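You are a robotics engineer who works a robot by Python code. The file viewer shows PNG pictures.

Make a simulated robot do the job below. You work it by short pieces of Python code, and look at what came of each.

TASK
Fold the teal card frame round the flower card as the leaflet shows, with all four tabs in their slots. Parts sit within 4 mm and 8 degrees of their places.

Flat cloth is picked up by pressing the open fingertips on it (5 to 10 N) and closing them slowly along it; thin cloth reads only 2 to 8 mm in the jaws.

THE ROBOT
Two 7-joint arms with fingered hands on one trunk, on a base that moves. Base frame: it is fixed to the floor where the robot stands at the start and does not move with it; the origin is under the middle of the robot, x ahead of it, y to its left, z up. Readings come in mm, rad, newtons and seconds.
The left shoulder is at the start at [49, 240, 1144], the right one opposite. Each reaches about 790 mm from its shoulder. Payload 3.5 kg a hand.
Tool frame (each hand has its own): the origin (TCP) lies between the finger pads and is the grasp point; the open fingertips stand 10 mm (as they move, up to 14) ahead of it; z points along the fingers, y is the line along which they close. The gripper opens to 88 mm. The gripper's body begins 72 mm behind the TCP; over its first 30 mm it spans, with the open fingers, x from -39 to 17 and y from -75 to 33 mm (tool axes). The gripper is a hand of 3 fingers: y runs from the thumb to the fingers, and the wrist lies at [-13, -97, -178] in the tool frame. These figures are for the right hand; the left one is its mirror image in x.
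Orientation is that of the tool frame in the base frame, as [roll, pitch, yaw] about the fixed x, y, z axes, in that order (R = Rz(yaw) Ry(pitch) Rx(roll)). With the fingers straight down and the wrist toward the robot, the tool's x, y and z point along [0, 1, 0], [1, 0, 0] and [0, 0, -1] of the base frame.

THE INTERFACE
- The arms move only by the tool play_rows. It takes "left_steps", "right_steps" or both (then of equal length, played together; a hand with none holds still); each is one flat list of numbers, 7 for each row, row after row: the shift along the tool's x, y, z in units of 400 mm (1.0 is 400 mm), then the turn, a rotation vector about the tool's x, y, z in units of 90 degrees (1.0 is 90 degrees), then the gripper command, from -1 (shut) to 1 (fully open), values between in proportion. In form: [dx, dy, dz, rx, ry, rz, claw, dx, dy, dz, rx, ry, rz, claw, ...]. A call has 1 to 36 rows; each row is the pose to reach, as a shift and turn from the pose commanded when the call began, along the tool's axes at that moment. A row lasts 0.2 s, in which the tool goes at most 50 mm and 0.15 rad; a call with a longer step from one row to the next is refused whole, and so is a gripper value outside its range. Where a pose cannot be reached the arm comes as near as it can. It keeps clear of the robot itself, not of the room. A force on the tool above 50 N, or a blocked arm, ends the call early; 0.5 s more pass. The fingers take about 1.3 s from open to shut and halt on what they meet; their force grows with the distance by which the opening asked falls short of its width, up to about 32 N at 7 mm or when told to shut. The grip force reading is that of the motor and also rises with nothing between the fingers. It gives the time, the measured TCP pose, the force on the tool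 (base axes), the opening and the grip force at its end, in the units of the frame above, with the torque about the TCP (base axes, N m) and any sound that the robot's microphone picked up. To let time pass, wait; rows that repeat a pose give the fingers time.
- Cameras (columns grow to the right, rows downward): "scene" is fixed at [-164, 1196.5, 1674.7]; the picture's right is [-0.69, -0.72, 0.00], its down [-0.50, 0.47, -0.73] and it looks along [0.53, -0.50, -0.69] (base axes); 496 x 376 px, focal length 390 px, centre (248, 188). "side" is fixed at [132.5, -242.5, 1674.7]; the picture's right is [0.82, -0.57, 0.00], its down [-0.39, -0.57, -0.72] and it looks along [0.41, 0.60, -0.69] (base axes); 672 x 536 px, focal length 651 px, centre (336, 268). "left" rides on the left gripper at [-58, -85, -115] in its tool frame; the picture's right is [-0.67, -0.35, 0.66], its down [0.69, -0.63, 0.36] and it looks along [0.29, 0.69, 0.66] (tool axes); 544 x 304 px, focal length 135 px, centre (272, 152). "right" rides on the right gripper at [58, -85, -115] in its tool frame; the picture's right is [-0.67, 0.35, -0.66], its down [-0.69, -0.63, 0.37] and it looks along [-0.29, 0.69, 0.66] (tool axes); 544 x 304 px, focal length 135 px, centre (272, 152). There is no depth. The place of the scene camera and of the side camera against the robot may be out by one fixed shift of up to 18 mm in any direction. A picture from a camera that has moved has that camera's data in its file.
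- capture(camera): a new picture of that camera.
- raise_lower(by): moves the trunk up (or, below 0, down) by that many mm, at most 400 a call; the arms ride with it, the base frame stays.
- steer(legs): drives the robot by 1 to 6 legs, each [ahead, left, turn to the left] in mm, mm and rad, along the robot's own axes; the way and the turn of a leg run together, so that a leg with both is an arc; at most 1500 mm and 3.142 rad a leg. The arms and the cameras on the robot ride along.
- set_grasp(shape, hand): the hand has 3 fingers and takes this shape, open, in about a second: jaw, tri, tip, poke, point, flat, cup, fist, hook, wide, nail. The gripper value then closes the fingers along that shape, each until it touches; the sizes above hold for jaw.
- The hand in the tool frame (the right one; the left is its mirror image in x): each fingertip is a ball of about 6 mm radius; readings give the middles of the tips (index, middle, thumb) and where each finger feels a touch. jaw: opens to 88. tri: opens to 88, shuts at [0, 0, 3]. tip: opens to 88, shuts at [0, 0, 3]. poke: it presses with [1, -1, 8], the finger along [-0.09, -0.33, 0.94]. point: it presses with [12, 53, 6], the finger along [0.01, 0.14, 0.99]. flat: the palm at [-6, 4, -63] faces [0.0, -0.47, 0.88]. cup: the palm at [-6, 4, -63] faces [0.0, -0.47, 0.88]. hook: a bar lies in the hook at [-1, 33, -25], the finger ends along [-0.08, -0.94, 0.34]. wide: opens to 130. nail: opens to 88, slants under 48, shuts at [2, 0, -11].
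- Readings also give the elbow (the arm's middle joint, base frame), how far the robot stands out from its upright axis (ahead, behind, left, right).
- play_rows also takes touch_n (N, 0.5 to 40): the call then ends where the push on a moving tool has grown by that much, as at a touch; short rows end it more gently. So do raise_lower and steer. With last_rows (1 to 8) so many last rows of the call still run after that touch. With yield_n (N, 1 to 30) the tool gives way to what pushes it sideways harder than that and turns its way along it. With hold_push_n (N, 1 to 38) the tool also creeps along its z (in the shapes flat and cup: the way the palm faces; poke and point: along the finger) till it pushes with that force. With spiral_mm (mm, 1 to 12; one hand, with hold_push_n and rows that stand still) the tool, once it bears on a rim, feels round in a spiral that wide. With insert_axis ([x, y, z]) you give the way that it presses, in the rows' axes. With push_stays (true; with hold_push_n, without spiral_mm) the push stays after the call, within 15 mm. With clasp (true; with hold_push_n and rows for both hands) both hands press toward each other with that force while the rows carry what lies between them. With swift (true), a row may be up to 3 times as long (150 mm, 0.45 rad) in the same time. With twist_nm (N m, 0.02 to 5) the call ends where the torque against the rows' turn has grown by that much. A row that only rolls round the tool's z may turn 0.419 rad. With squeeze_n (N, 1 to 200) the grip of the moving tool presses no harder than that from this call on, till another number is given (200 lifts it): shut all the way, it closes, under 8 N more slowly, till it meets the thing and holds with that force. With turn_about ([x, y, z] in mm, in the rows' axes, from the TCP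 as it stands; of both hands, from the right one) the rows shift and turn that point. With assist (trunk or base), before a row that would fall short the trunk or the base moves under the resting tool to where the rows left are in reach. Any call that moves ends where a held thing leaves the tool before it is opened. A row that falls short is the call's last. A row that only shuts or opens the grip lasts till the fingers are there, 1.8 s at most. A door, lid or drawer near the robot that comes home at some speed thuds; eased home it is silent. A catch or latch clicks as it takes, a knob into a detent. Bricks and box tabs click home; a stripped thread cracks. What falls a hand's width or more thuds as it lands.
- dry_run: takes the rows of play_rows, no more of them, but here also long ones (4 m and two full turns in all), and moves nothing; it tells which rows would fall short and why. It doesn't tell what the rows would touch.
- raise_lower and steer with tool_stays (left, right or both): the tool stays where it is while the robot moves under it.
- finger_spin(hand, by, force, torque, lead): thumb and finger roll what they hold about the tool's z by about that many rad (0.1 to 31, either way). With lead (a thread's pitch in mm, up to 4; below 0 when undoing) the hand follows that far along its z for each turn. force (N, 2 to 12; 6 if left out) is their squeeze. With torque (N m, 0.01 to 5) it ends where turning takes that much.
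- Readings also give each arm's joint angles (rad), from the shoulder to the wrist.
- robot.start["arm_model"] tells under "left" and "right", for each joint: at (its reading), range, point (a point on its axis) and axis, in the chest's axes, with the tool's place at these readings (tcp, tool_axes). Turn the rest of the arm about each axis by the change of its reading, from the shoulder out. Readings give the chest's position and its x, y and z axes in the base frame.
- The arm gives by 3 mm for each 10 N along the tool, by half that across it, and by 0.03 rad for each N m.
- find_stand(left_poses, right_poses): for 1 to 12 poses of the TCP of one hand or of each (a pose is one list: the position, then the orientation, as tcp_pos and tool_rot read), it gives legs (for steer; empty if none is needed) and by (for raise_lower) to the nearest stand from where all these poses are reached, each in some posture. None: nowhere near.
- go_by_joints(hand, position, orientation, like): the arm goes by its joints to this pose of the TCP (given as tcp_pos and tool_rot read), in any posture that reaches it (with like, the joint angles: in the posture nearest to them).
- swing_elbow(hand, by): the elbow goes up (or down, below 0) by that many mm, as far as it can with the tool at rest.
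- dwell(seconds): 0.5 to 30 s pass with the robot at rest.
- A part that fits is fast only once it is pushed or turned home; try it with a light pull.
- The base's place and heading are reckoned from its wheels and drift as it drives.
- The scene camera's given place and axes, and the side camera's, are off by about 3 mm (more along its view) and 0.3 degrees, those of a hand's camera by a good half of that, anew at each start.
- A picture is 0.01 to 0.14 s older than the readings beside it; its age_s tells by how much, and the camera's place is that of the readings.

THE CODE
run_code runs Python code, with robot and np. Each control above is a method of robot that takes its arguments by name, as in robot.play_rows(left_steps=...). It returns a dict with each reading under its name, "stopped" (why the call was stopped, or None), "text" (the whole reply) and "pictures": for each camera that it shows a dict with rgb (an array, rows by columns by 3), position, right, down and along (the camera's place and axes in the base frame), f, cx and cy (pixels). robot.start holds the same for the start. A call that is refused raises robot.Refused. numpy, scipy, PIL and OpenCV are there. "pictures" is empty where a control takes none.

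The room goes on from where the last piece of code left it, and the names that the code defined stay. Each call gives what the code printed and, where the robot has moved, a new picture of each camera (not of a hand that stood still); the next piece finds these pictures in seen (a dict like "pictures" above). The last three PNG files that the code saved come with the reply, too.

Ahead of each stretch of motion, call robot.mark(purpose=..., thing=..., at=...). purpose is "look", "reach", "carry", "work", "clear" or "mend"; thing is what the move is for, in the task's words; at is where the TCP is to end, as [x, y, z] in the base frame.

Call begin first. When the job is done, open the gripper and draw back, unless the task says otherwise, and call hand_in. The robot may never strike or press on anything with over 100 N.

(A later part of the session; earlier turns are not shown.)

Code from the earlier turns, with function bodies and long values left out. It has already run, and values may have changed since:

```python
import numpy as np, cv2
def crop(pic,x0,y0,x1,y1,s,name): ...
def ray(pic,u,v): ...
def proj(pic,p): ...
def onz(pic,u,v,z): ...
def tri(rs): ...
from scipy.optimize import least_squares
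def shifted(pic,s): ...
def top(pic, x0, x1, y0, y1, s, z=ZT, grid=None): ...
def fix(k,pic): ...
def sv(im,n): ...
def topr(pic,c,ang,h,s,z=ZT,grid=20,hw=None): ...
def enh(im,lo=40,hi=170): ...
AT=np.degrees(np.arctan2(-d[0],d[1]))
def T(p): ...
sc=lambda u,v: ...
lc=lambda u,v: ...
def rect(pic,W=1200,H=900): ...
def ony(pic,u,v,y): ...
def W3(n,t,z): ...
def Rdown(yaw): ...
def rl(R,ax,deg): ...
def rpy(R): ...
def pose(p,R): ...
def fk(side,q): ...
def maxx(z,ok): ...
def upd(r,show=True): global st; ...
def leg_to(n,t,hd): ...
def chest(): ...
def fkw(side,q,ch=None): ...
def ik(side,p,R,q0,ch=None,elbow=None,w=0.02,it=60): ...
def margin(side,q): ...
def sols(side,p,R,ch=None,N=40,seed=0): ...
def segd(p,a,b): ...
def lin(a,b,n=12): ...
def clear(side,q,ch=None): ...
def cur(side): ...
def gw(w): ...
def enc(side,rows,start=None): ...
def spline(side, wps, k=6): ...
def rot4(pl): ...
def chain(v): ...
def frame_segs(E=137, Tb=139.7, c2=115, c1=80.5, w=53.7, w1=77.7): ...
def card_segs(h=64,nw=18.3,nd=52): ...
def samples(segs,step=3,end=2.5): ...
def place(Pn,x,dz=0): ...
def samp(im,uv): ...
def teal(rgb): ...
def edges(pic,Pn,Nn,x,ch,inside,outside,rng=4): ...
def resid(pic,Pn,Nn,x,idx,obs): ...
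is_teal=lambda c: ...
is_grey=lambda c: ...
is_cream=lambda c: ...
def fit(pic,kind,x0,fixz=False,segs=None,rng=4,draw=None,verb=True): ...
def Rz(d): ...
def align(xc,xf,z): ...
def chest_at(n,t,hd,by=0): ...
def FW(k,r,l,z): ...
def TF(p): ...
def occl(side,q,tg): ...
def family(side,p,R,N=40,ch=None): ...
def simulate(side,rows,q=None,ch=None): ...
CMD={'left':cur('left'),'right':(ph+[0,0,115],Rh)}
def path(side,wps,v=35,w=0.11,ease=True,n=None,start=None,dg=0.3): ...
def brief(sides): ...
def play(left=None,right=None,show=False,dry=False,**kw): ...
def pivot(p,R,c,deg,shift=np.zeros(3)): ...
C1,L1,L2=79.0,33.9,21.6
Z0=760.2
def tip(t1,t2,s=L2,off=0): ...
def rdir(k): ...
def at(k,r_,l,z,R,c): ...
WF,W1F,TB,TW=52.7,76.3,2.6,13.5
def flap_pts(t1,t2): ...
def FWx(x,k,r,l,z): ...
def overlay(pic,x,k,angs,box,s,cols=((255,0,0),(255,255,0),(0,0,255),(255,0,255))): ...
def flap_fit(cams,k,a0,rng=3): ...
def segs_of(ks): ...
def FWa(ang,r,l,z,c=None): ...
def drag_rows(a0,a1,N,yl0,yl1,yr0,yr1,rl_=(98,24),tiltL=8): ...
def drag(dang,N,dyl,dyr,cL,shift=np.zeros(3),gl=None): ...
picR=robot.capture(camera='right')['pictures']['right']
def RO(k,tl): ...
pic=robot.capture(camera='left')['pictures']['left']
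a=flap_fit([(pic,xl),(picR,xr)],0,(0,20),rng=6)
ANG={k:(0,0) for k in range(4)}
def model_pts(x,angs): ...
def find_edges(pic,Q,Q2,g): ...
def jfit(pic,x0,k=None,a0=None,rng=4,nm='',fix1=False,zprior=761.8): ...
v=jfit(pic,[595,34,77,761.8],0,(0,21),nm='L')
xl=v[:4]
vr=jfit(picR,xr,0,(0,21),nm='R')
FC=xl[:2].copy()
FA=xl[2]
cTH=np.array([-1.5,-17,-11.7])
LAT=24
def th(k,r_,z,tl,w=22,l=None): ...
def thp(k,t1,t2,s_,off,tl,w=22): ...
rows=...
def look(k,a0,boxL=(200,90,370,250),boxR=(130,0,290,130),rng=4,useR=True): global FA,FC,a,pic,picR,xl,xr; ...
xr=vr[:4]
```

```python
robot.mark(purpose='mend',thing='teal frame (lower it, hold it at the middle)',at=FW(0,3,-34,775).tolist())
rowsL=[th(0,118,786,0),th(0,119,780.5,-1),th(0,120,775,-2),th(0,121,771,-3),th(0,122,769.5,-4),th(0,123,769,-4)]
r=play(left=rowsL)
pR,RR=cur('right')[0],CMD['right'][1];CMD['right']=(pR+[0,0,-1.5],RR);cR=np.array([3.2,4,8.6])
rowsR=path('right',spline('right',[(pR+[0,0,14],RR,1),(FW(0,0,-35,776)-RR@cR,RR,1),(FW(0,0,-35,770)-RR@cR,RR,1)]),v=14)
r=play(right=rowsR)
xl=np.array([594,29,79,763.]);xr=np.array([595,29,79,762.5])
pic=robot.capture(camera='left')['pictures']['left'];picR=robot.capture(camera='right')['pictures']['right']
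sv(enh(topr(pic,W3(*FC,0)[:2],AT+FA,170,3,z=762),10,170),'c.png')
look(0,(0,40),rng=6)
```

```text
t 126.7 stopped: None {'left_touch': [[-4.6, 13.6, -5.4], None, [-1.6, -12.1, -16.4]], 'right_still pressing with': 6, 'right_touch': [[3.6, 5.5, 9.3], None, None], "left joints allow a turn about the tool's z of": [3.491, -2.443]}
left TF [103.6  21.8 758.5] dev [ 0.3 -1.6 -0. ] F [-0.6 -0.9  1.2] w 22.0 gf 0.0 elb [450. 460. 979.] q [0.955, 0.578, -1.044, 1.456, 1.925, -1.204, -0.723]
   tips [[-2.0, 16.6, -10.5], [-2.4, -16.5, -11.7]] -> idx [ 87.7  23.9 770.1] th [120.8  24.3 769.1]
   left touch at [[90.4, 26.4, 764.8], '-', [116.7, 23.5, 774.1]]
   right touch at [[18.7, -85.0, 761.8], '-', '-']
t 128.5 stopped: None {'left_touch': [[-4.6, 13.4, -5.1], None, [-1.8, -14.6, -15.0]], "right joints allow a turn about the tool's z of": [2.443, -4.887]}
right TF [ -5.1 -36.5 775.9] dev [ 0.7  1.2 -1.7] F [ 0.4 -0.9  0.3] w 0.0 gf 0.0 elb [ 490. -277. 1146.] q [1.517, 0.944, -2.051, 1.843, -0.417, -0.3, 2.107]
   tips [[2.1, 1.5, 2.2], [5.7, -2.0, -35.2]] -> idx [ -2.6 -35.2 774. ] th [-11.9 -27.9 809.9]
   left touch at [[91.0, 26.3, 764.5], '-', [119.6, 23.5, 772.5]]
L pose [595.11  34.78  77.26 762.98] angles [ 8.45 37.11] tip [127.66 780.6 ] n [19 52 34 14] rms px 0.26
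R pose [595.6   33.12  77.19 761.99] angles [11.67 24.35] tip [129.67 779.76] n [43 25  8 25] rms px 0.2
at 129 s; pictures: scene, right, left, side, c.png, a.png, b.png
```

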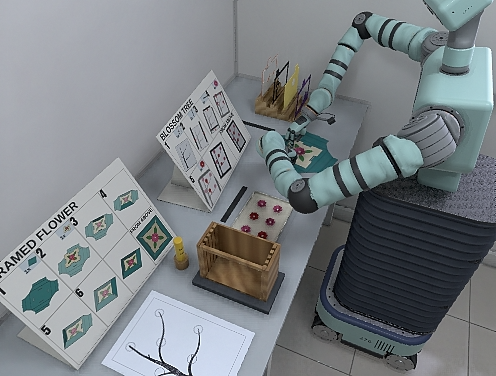

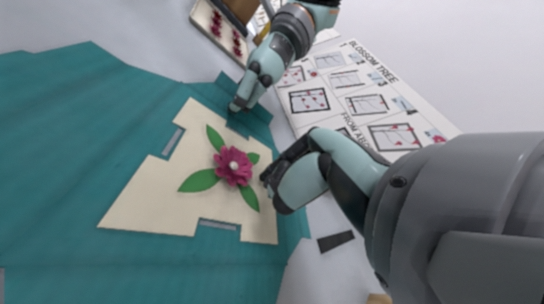

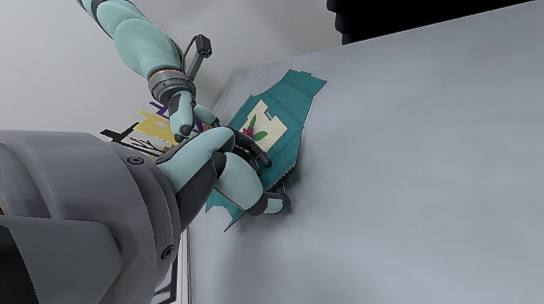

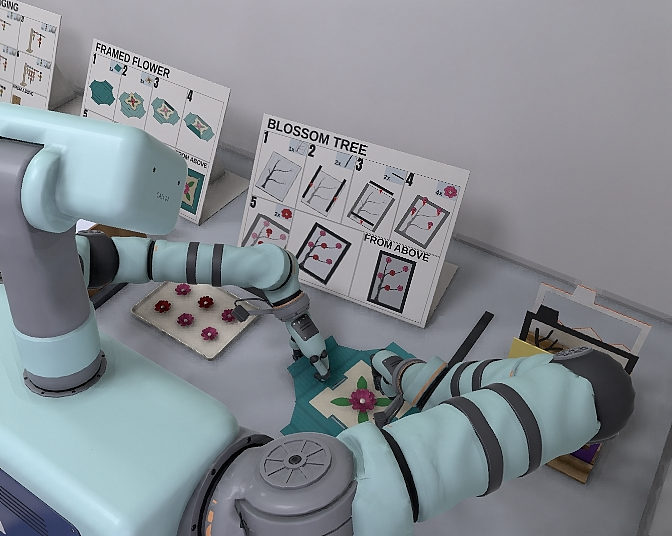

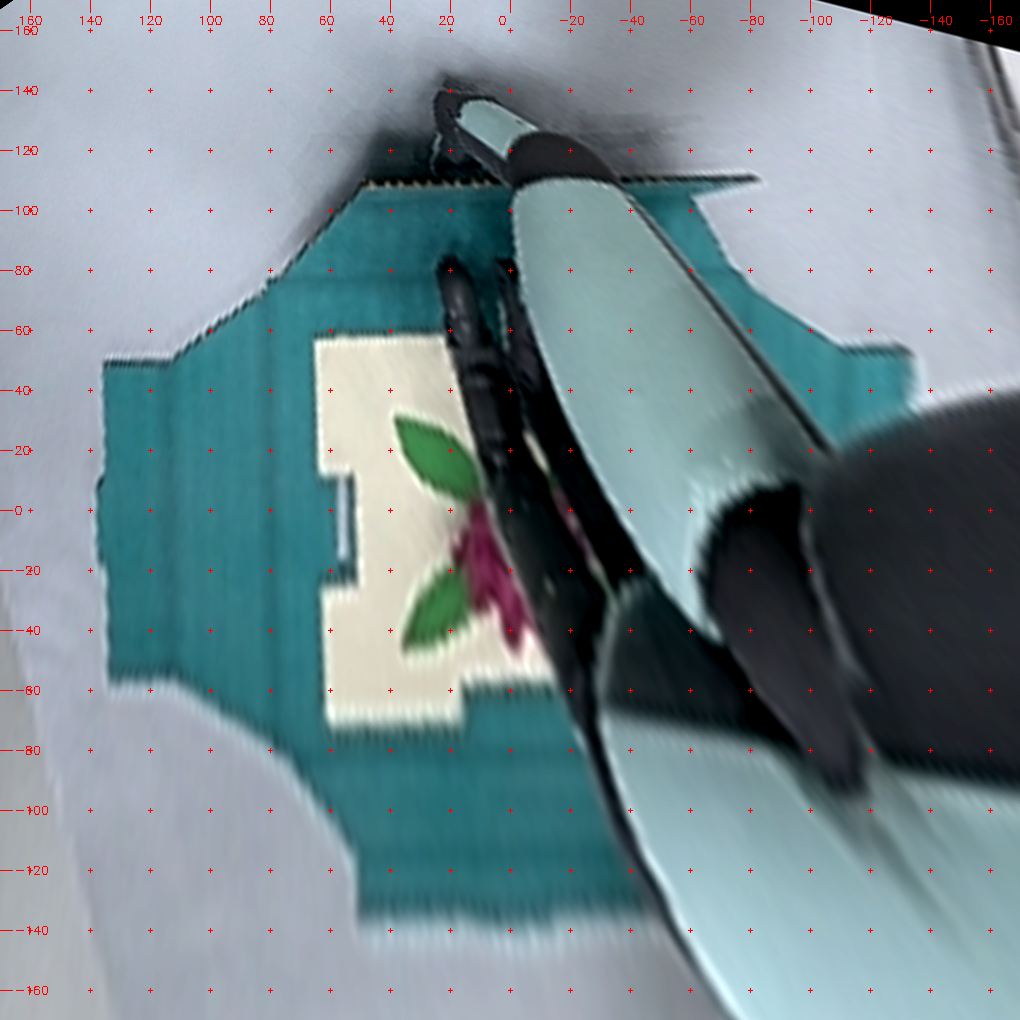

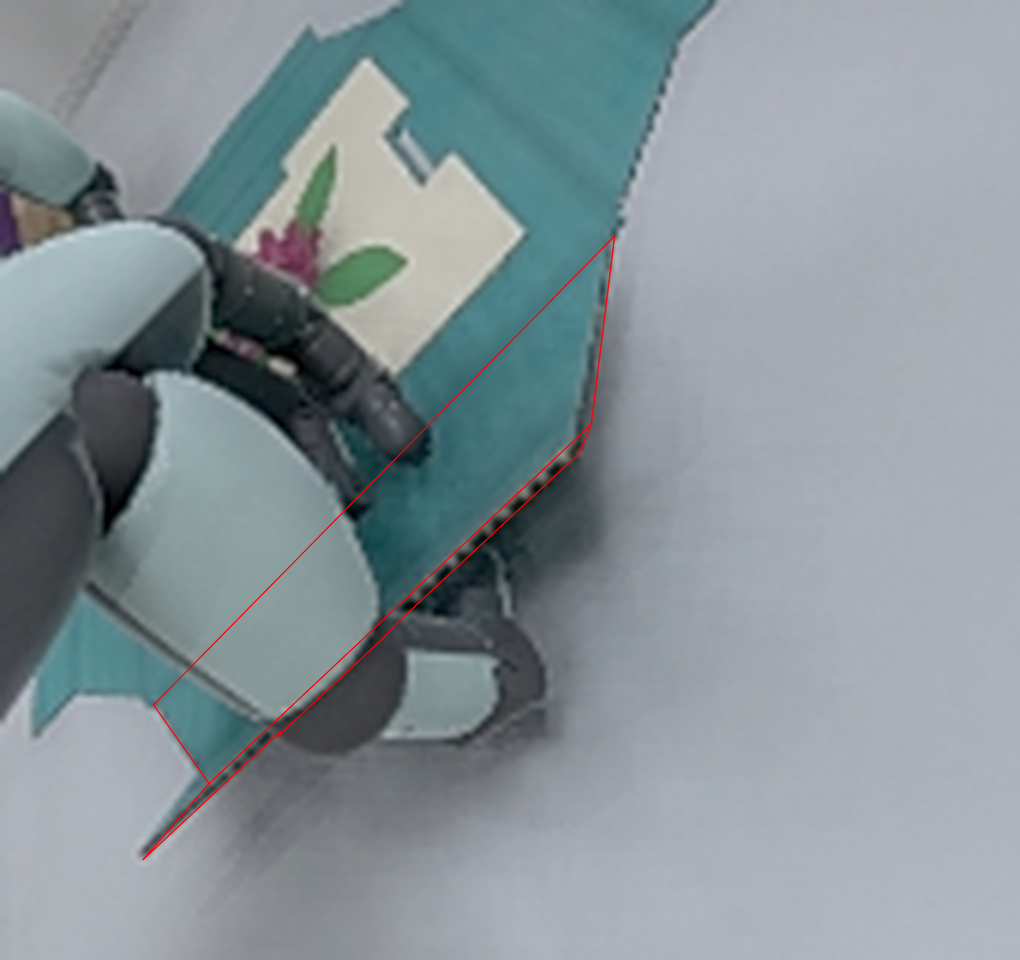

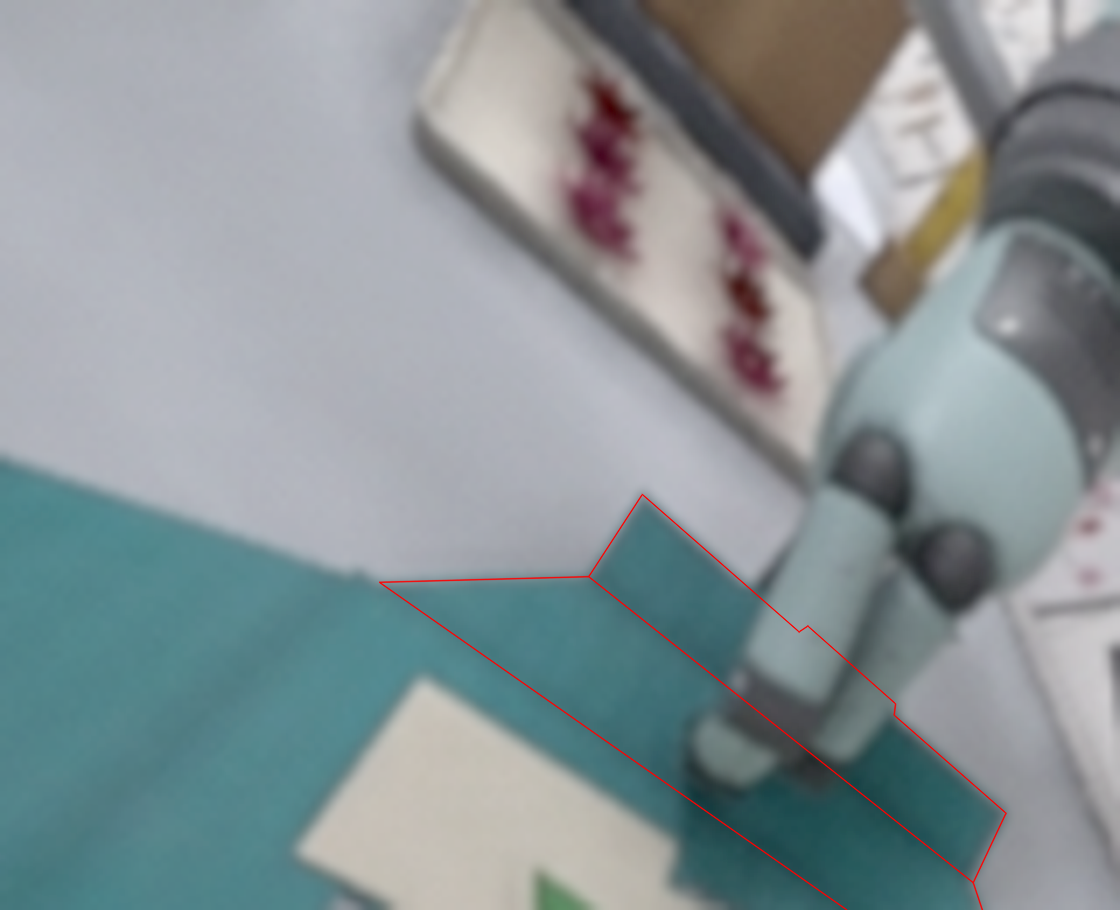

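```python
robot.mark(purpose='work',thing='far flap of the teal frame',at=th(0,101,774,3)[0].tolist())
r=play(right=[(CMD['right'][0]+[0,0,-3],CMD['right'][1],1)]*6,hold_push_n=8,push_stays=True)
FC=np.array([595.0,34.2]);FA=77.3
rows=[th(0,122,770.5,-1),th(0,122,772.5,3),th(0,121.5,775,8),th(0,120.5,777,12),th(0,119.5,777.5,13)]
r=play(left=rows+[rows[-1]]*4)
look(0,(3,85),boxR=(190,40,310,160),rng=5)
```

```text
t 130.0 stopped: None {'left_mean force': [0.72, 0.54, 1.78], 'left_touch': [[-5.2, 13.9, -4.8], None, [-1.1, -14.0, -15.3]], 'right_mean force': [-0.07, -0.18, 7.26], 'right_still pressing with': 8, 'right_touch': [[4.0, 2.7, 9.1], None, None], "right joints allow a turn about the tool's z of": [2.443, -4.887]}
right TF [ -6.1 -36.2 769.1] dev [-0.7 -1.   2.2] F [-1.   0.9  7.5] w 0.0 gf 0.0 elb [ 491. -277. 1134.] q [1.487, 0.941, -2.032, 1.824, -0.435, -0.291, 2.1]
   tips [[1.8, -0.4, 3.4], [5.7, -2.0, -35.2]] -> idx [ -5.2 -34.6 765.7] th [-12.9 -27.5 803.1]
   left touch at [[90.3, 27.3, 765.2], '-', [118.8, 23.2, 773.8]]
   right touch at [[-0.5, -33.9, 760.7], '-', '-']
t 132.3 stopped: None {'left_mean force': [1.01, 0.23, 6.18], 'left_touch': [[-5.0, 12.9, -5.1], None, [-1.3, -14.0, -14.2]], 'right_mean force': [-0.82, 0.67, 7.27], 'right_still pressing with': 8, 'right_touch': [[4.2, 3.0, 7.9], None, None], "left joints allow a turn about the tool's z of": [2.269, -2.618]}
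left TF [103.8  23.  763.4] dev [-0.9 -1.5  1.2] F [ 0.4 -0.6  8.4] w 21.3 gf 0.1 elb [ 479.  436. 1013.] q [1.115, 0.545, -1.208, 1.515, 1.74, -1.304, -0.353]
   tips [[-1.6, 16.3, -10.7], [-1.9, -18.4, -10.8]] -> idx [ 85.5  24.5 770.2] th [119.3  24.9 778. ]
   left touch at [[90.1, 27.9, 765.5], '-', [114.3, 24.3, 780.4]]
   right touch at [[0.9, -33.5, 763.4], '-', '-']
L pose [593.59  34.3   78.11 762.76] angles [18.92 50.87] tip [118.53 791.46] n [20 52 36  9] rms px 0.26
R pose [595.89  33.95  78.2  762.02] angles [19.71 39.13] tip [122.09 790.12] n [44 24  7 24] rms px 0.21
at 132 s; pictures: scene, right, left, side, a.png, b.png
```

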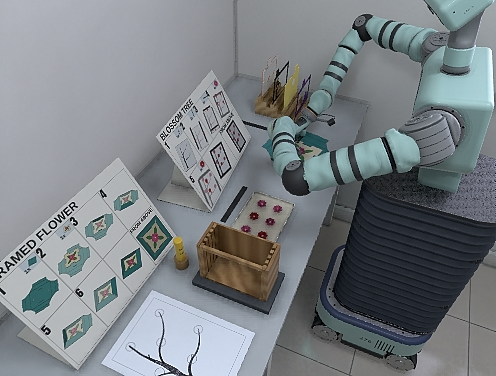

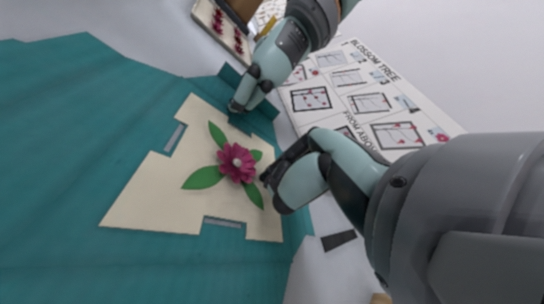

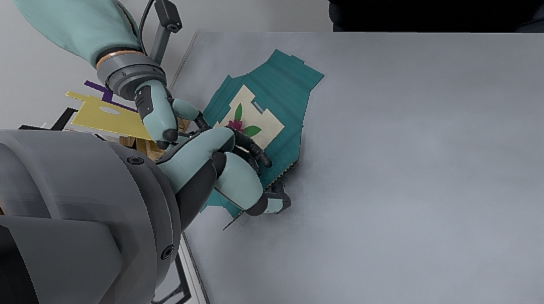

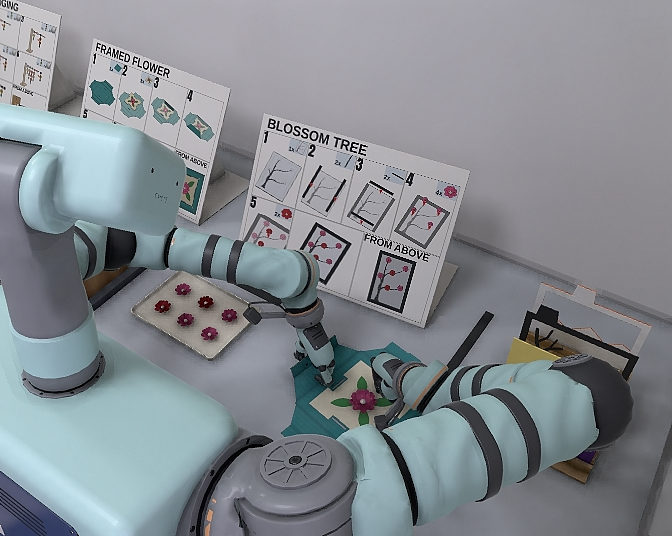

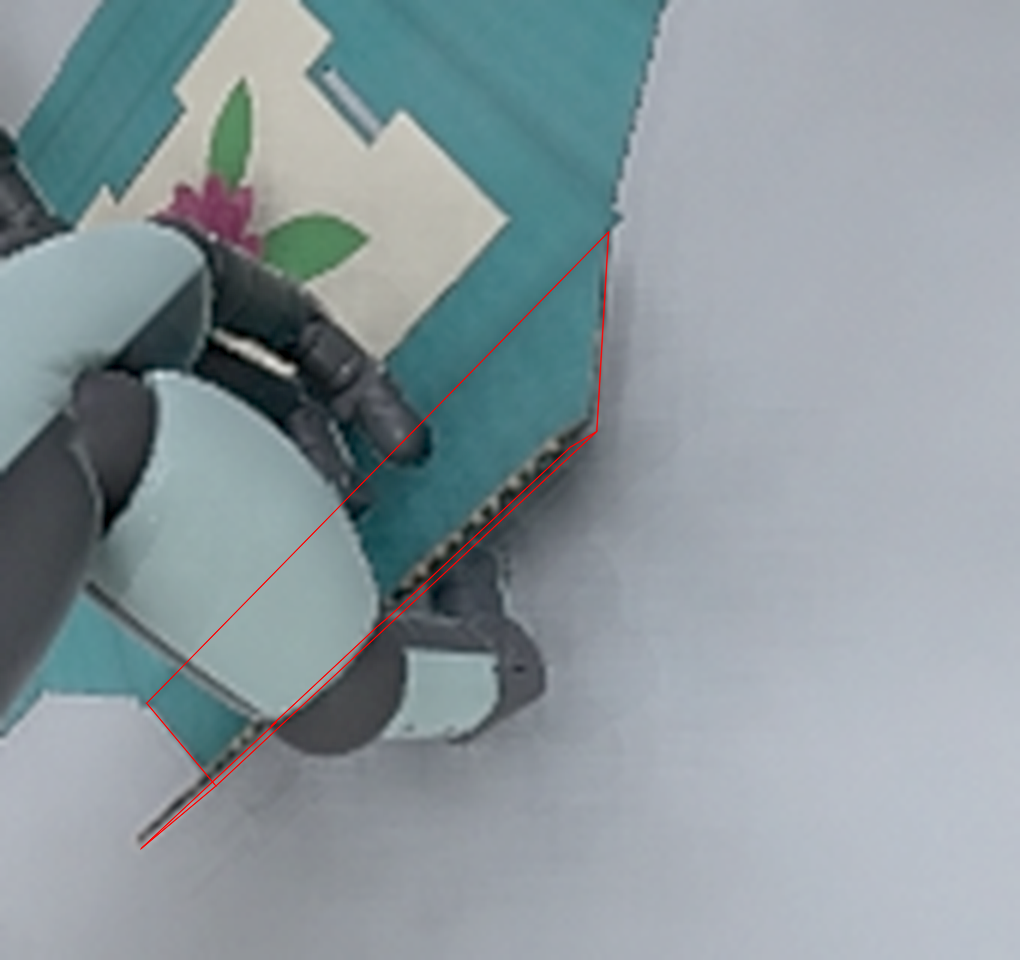

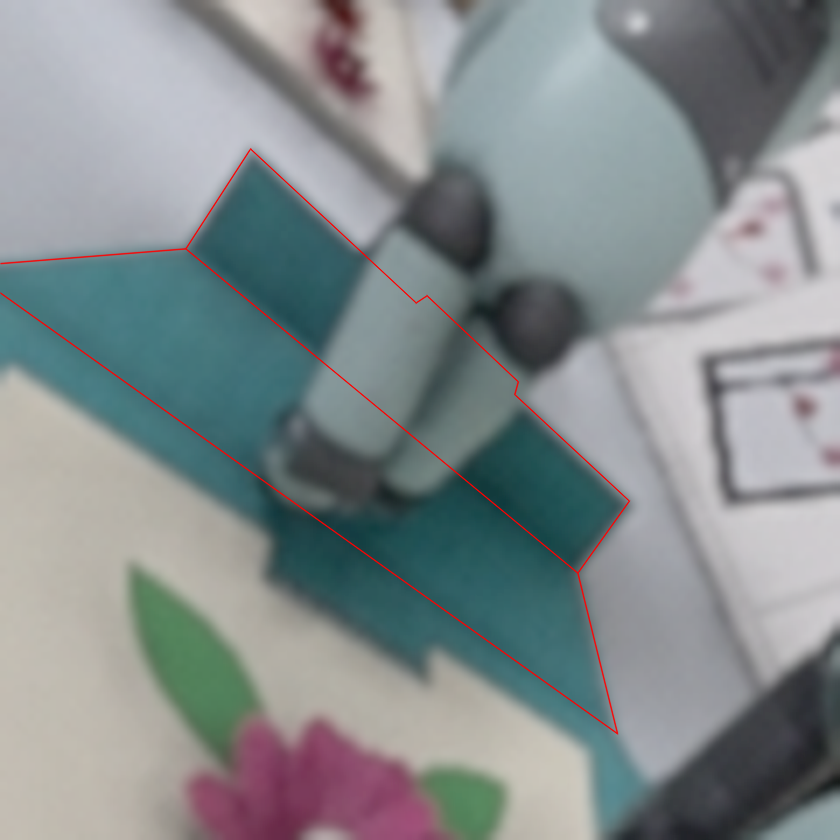

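```python
FC=np.array([594.2,34.2]);FA=78.1
rows=[thp(0,25,46,9.3,6.3,7),thp(0,34,42,8.3,6.3,3),thp(0,44,40,7.3,6.3,0),thp(0,54,38,6.3,6.3,0),thp(0,63,36,5.5,6.3,0)]
for q in rows: print(TF(q[0]+q[1]@cTH).round(1))
r=play(left=rows+[rows[-1]]*4)
look(0,(62,36),boxR=(190,30,320,160),rng=5)
```

```text
[118.6  24.  781.3]
[115.1  24.  785.7]
[110.3  24.  790.4]
[104.9  24.  794.1]
[ 99.6  24.  796.8]
t 134.6 stopped: None {'left_mean force': [-0.01, 1.79, 0.36], 'left_touch': [None, None, [-0.4, -13.1, -10.6]], 'right_mean force': [-0.8, -1.29, 8.45], 'right_still pressing with': 8, 'right_touch': [[3.7, 2.9, 7.7], None, None], "left joints allow a turn about the tool's z of": [3.665, -2.443]}
left TF [ 82.5  22.5 785.6] dev [-0.  -0.1  0.5] F [0.2 2.  0.9] w 22.9 gf 0.0 elb [ 470.  455. 1000.] q [1.033, 0.574, -1.098, 1.559, 1.829, -1.203, -0.497]
   tips [[-1.3, 16.9, -10.5], [-0.8, -18.3, -11.4]] -> idx [ 65.6  23.9 796.1] th [100.8  23.3 797. ]
   left touch at ['-', '-', [95.6, 22.9, 796.2]]
   right touch at [[-1.2, -36.0, 763.8], '-', '-']
L pose [593.09  33.09  79.36 763.32] angles [62.92 27.87] tip [ 94.13 811.98] n [22 52 32 19] rms px 0.43
R pose [595.48  32.57  79.14 762.  ] angles [56.12 42.02] tip [ 94.84 809.73] n [33 23  7 25] rms px 0.22
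at 135 s; pictures: scene, left, side, a.png, b.png
```

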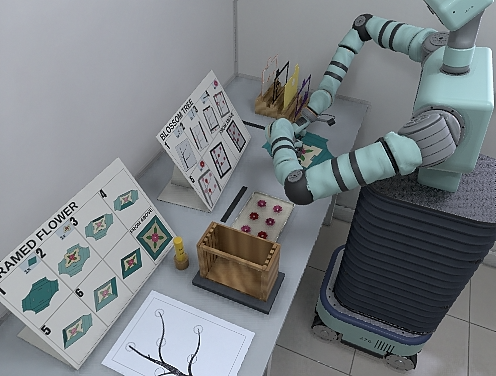

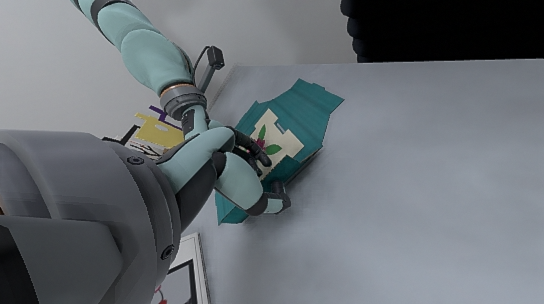

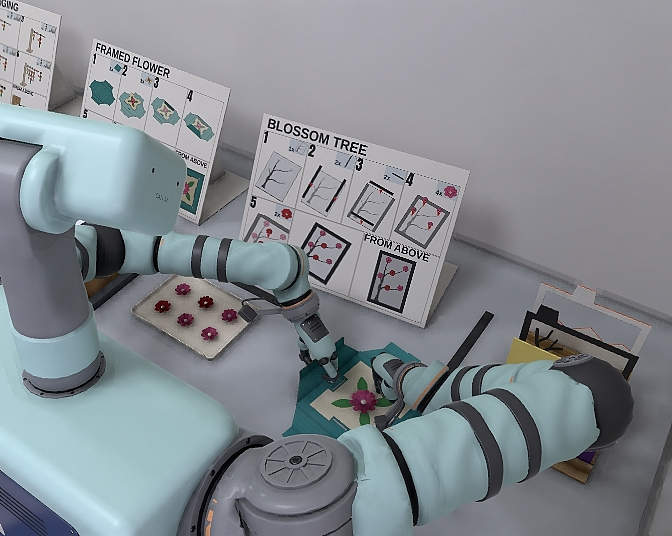

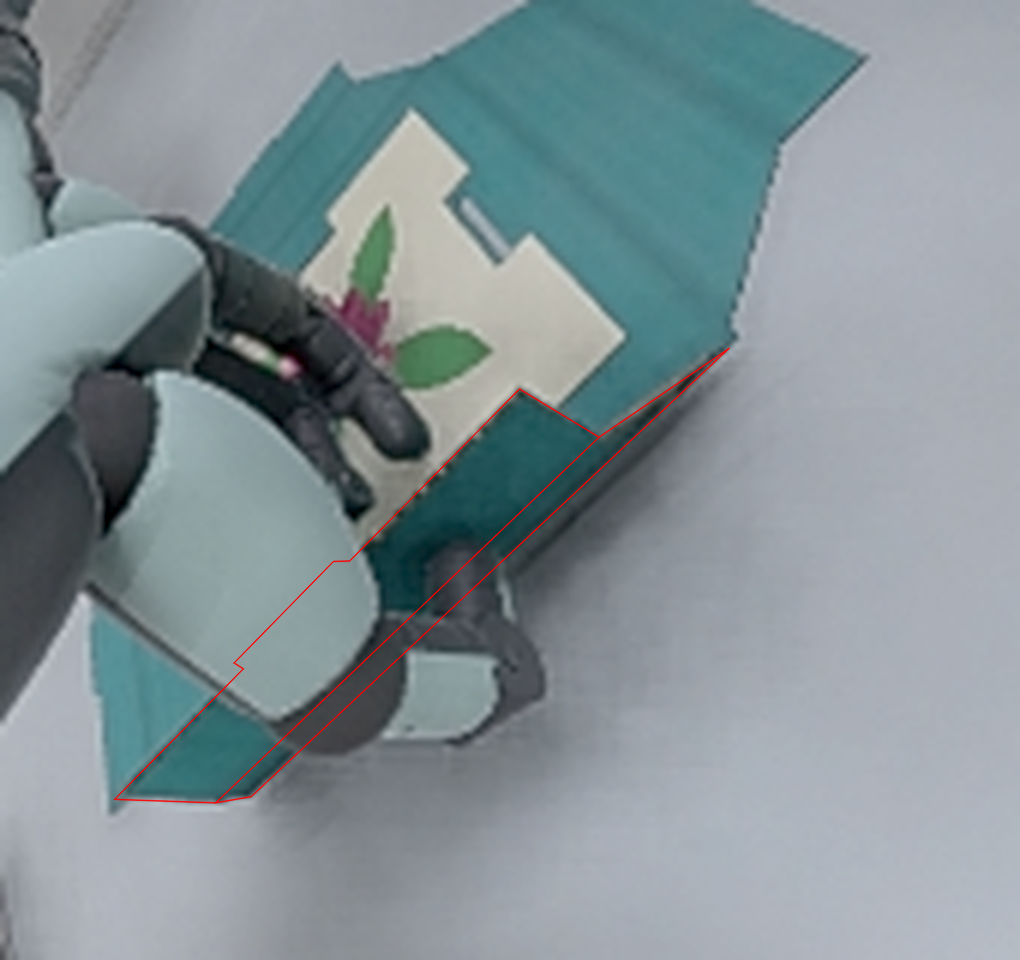

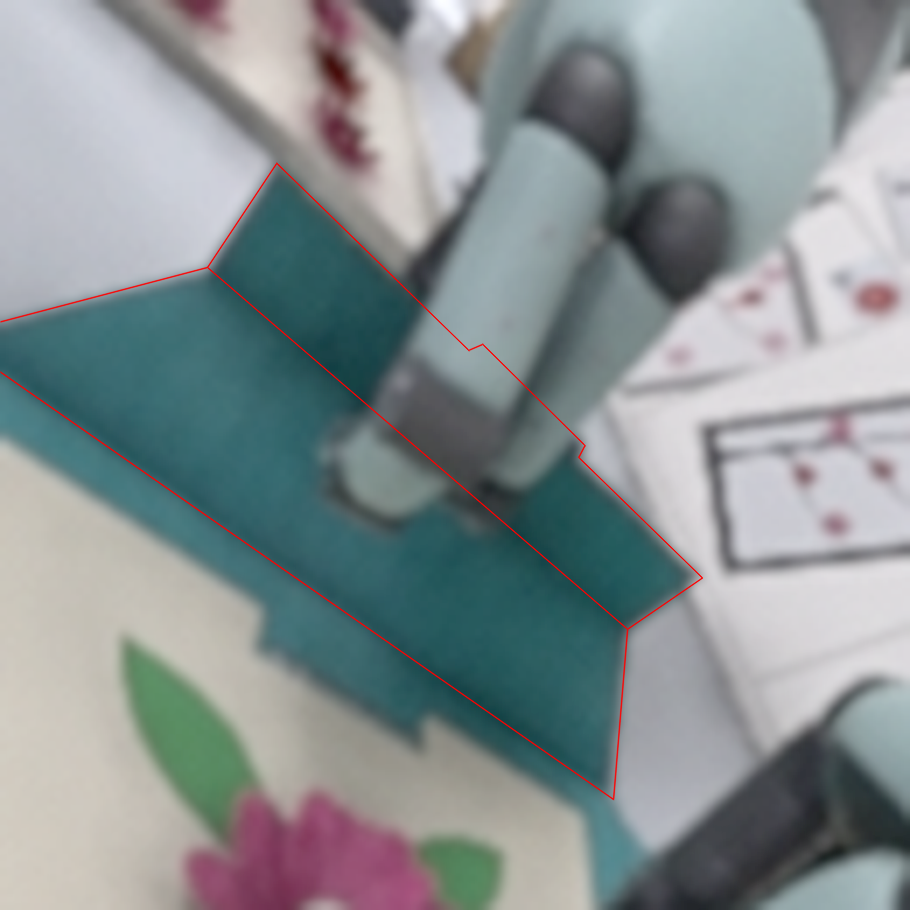

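```python
FC=(xl[:2]+xr[:2]-[1.8,0])/2;FA=(xl[2]+xr[2])/2
rows=[th(0,106,796,1),th(0,114,795,4),th(0,122,795,8),th(0,128,798,10),th(0,129,799,10)]
r=play(left=rows)
look(0,(36,28),boxR=(190,30,320,160),rng=6)
```

```text
t 136.1 stopped: None {'right_still pressing with': 8, 'right_touch': [[3.8, 10.4, 10.5], None, None], "left joints allow a turn about the tool's z of": [3.84, -2.618]}
left TF [113.2  22.5 784.4] dev [-0.2 -1.  -0.1] F [-0.5  0.6 -0.4] w 22.1 gf 0.0 elb [ 476.  459. 1019.] q [1.105, 0.614, -1.175, 1.607, 1.763, -1.283, -0.326]
   tips [[-1.3, 16.9, -10.5], [-2.3, -17.2, -10.7]] -> idx [ 94.7  23.9 791.8] th [128.3  24.9 797.9]
   right touch at [[8.2, -39.7, 762.5], '-', '-']
L pose [593.34  32.64  79.21 761.3 ] angles [26.39 28.  ] tip [121.94 792.83] n [ 8 52 36 10] rms px 0.24
R pose [594.64  30.71  79.18 762.11] angles [32.67 24.33] tip [119.3  796.61] n [44 23  7 24] rms px 0.22
at 136 s; pictures: scene, left, side, a.png, b.png
```

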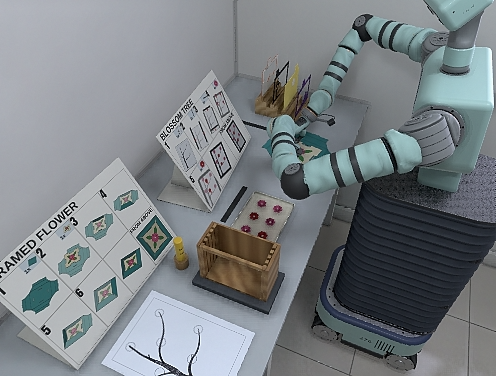

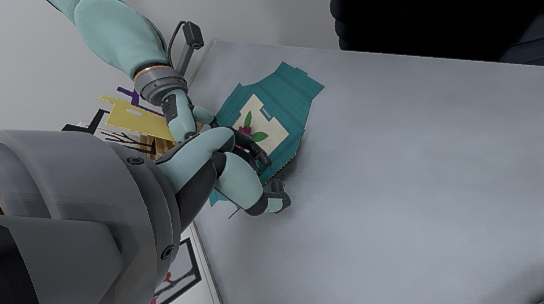

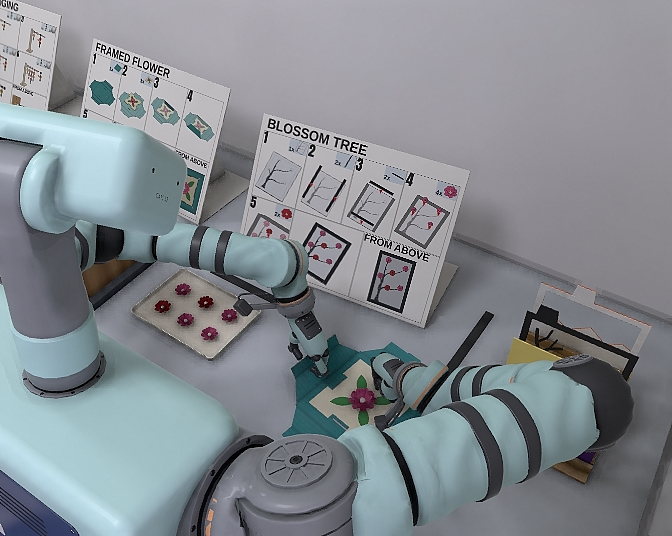

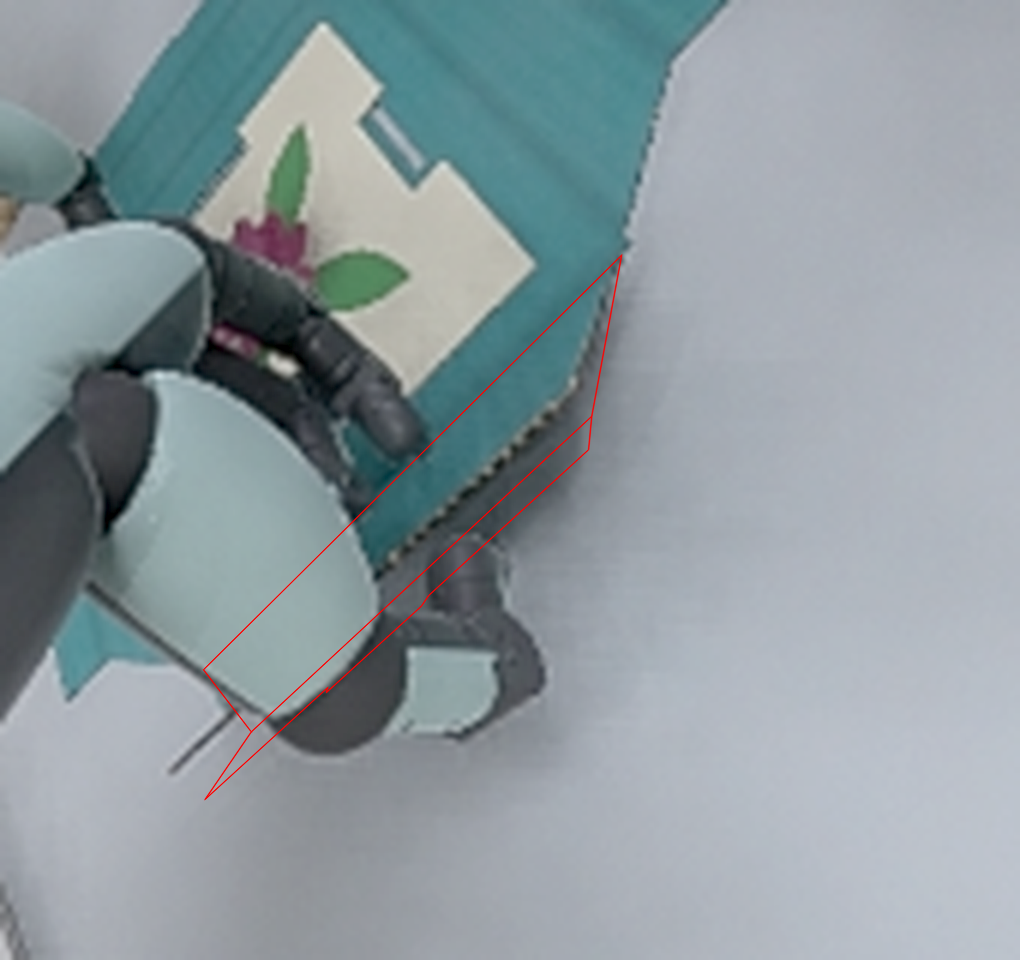

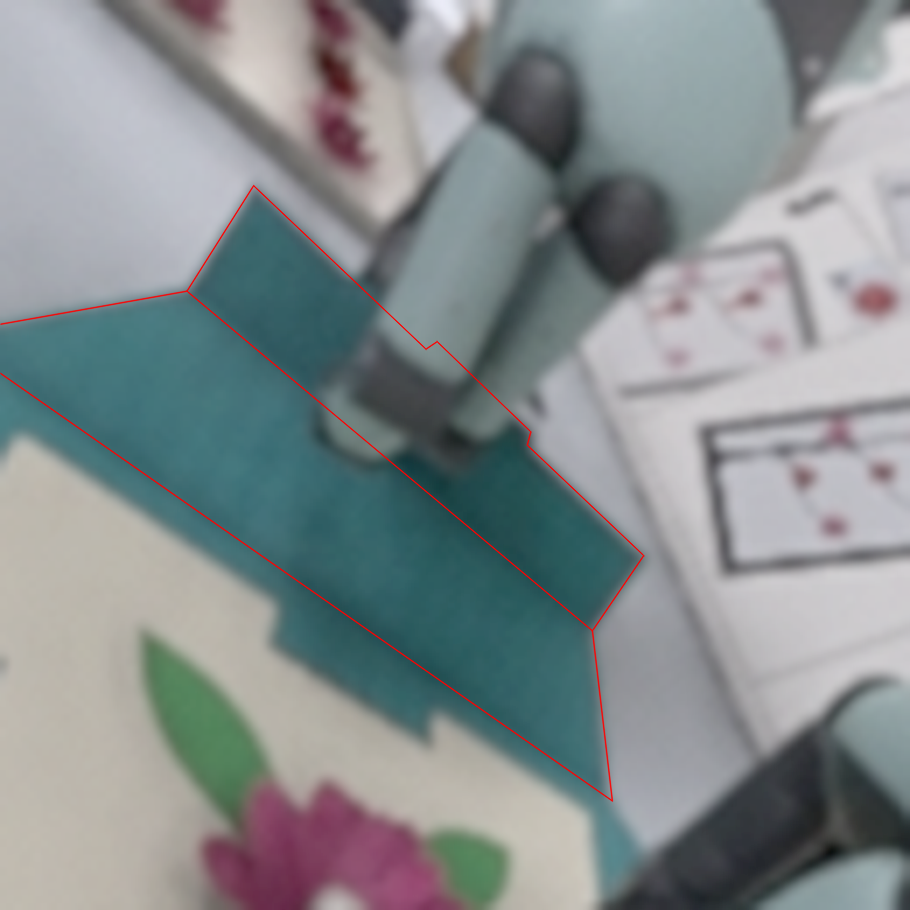

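```python
def onlat(pic,x,k,uv,l):
    o,d=ray(pic,*uv);O=FWx(x,k,0,0,761);er=FWx(x,k,1,0,761)-O;el=FWx(x,k,0,1,761)-O
    P_=o+d*(l-(o-O)@el)/(d@el);return np.array([(P_-O)@er,761+P_[2]-O[2]])
xl=np.array([593.5,32.6,79.2,762.6])
print(onlat(pic,xl,0,(200+170/6,90+773/6),-52.7),onlat(pic,xl,0,(200+575/6,90+385/6),52.7))
def jfit2(k,a0,rng=4):
    global xl,xr
    v=np.r_[xl,xr,a0].astype(float)
    def mp(x,a_):
        an=dict(ANG);an[k]=tuple(a_);return model_pts(x,an)
    for it in range(4):
        E=[]
        for pc,x in ((pic,v[:4]),(picR,v[4:8])):
            Q,Q2,kk=mp(x,v[8:]);E.append(find_edges(pc,Q,Q2,rng if it==0 else 1.5)+(kk,))
        fn=lambda v:np.concatenate([((proj(pc,mp(x,v[8:])[0][idx])-ob)*nr[idx]).sum(1) for (pc,x),(idx,ob,nr,kk) in zip(((pic,v[:4]),(picR,v[4:8])),E)]+[[(v[3]-762.8)*.6,(v[7]-762)*.6,(v[2]-v[6])*1.0],(v[8:]-a0)*.01])
        v=least_squares(fn,v,loss='soft_l1',f_scale=.3,max_nfev=10).x
    xl=v[:4];xr=v[4:8];print('L',xl,'R',xr,'angles',v[8:],'tip',tip(*v[8:]),'n',[np.bincount(e[3][e[0]],minlength=4).tolist() for e in E],'rms',fn(v).std().round(2));return v[8:]
a=jfit2(0,(33,28),3)
sv(overlay(pic,xl,0,[a,(33,33)],(200,90,370,250),6),'a.png');sv(overlay(picR,xr,0,[a,(33,33)],(190,30,320,160),7),'b.png');brief(['right'])
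```

```text
[115.7  797.57] [ 98.57 767.07]
L [593.32  32.76  79.25 761.28] R [594.67  30.73  79.2  762.14] angles [31.25 32.1 ] tip [117.67 797.09] n [[8, 52, 36, 11], [44, 23, 7, 24]] rms 0.27
right TF [ -4.6 -38.5 770.6] dev [ 0.1 -0.7  3.7] F [-0.5 -0.4  7.8] w 0.0 gf 0.1 elb [ 488. -276. 1134.] q [1.482, 0.942, -2.026, 1.824, -0.433, -0.293, 2.091]
   tips [[1.1, 6.8, 5.0], [5.9, -1.6, -34.7]] -> idx [  2.9 -40.4 767.1] th [-10.6 -29.5 804.1]
at 136 s; pictures: a.png, b.png
```

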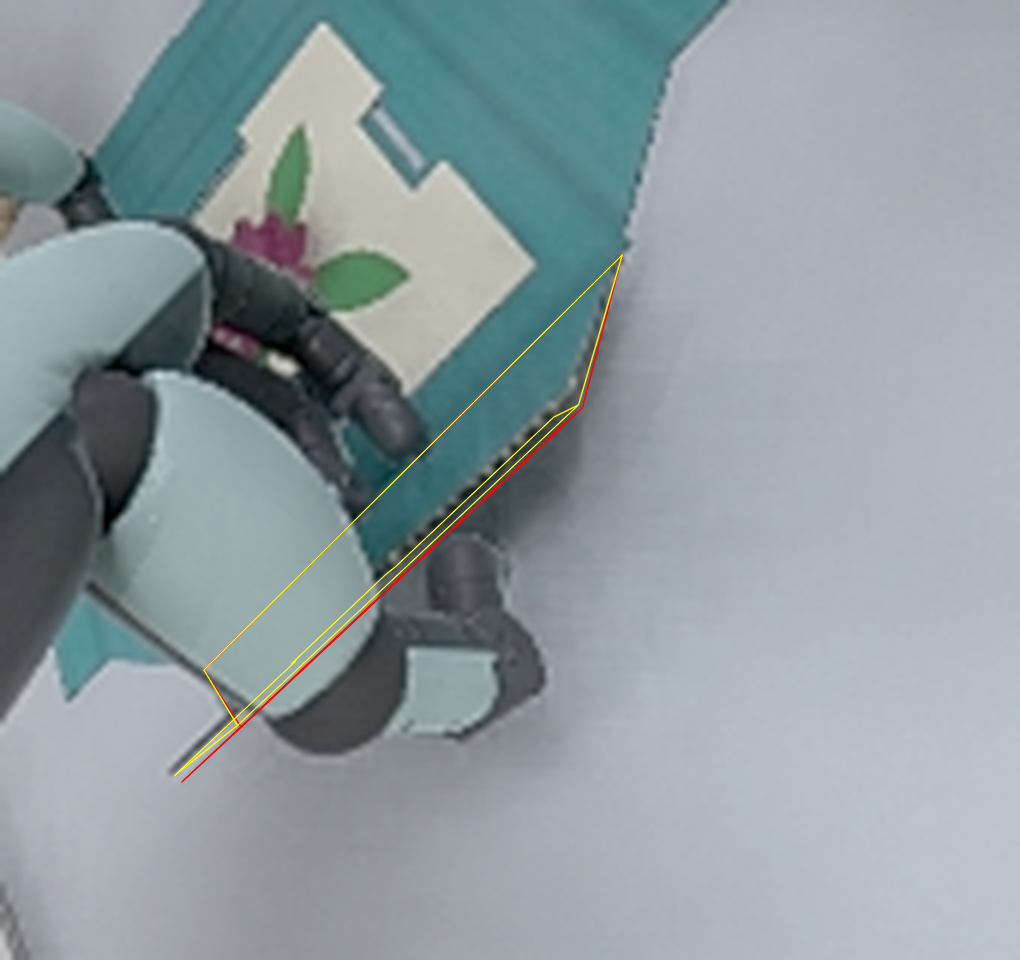

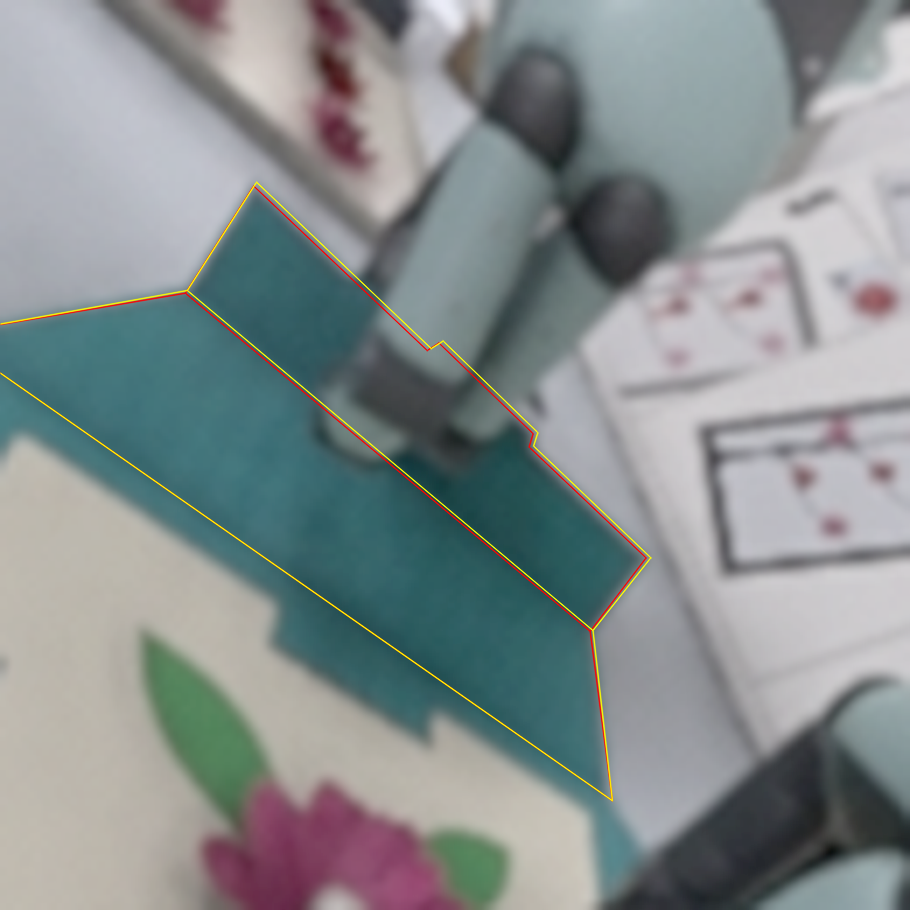

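```python
import inspect
look(0,(33,33))
print(a,tip(*a))
ps=robot.capture(camera='side')['pictures']['side']
from PIL import Image
Image.fromarray(ps['rgb']).resize((1344,1072),Image.LANCZOS).save('c.png')
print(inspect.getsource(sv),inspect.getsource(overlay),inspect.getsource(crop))
```

```text
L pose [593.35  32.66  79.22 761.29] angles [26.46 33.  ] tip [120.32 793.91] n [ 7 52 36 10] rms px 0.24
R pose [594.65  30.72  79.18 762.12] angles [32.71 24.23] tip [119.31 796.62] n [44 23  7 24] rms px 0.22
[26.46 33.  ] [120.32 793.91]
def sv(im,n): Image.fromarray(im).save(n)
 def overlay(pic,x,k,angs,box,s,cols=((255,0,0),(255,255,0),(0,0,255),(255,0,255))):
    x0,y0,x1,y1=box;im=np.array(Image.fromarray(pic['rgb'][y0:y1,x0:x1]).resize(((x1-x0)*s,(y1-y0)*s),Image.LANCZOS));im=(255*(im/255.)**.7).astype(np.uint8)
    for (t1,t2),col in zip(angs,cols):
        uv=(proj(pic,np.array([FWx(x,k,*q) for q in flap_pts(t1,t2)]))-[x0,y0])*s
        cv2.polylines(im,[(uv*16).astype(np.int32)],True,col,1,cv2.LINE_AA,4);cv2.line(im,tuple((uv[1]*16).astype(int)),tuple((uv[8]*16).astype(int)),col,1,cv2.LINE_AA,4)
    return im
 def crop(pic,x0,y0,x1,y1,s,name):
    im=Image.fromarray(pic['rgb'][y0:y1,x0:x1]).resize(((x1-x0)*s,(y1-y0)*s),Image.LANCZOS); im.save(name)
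at 136 s; pictures: a.png, b.png, c.png
```

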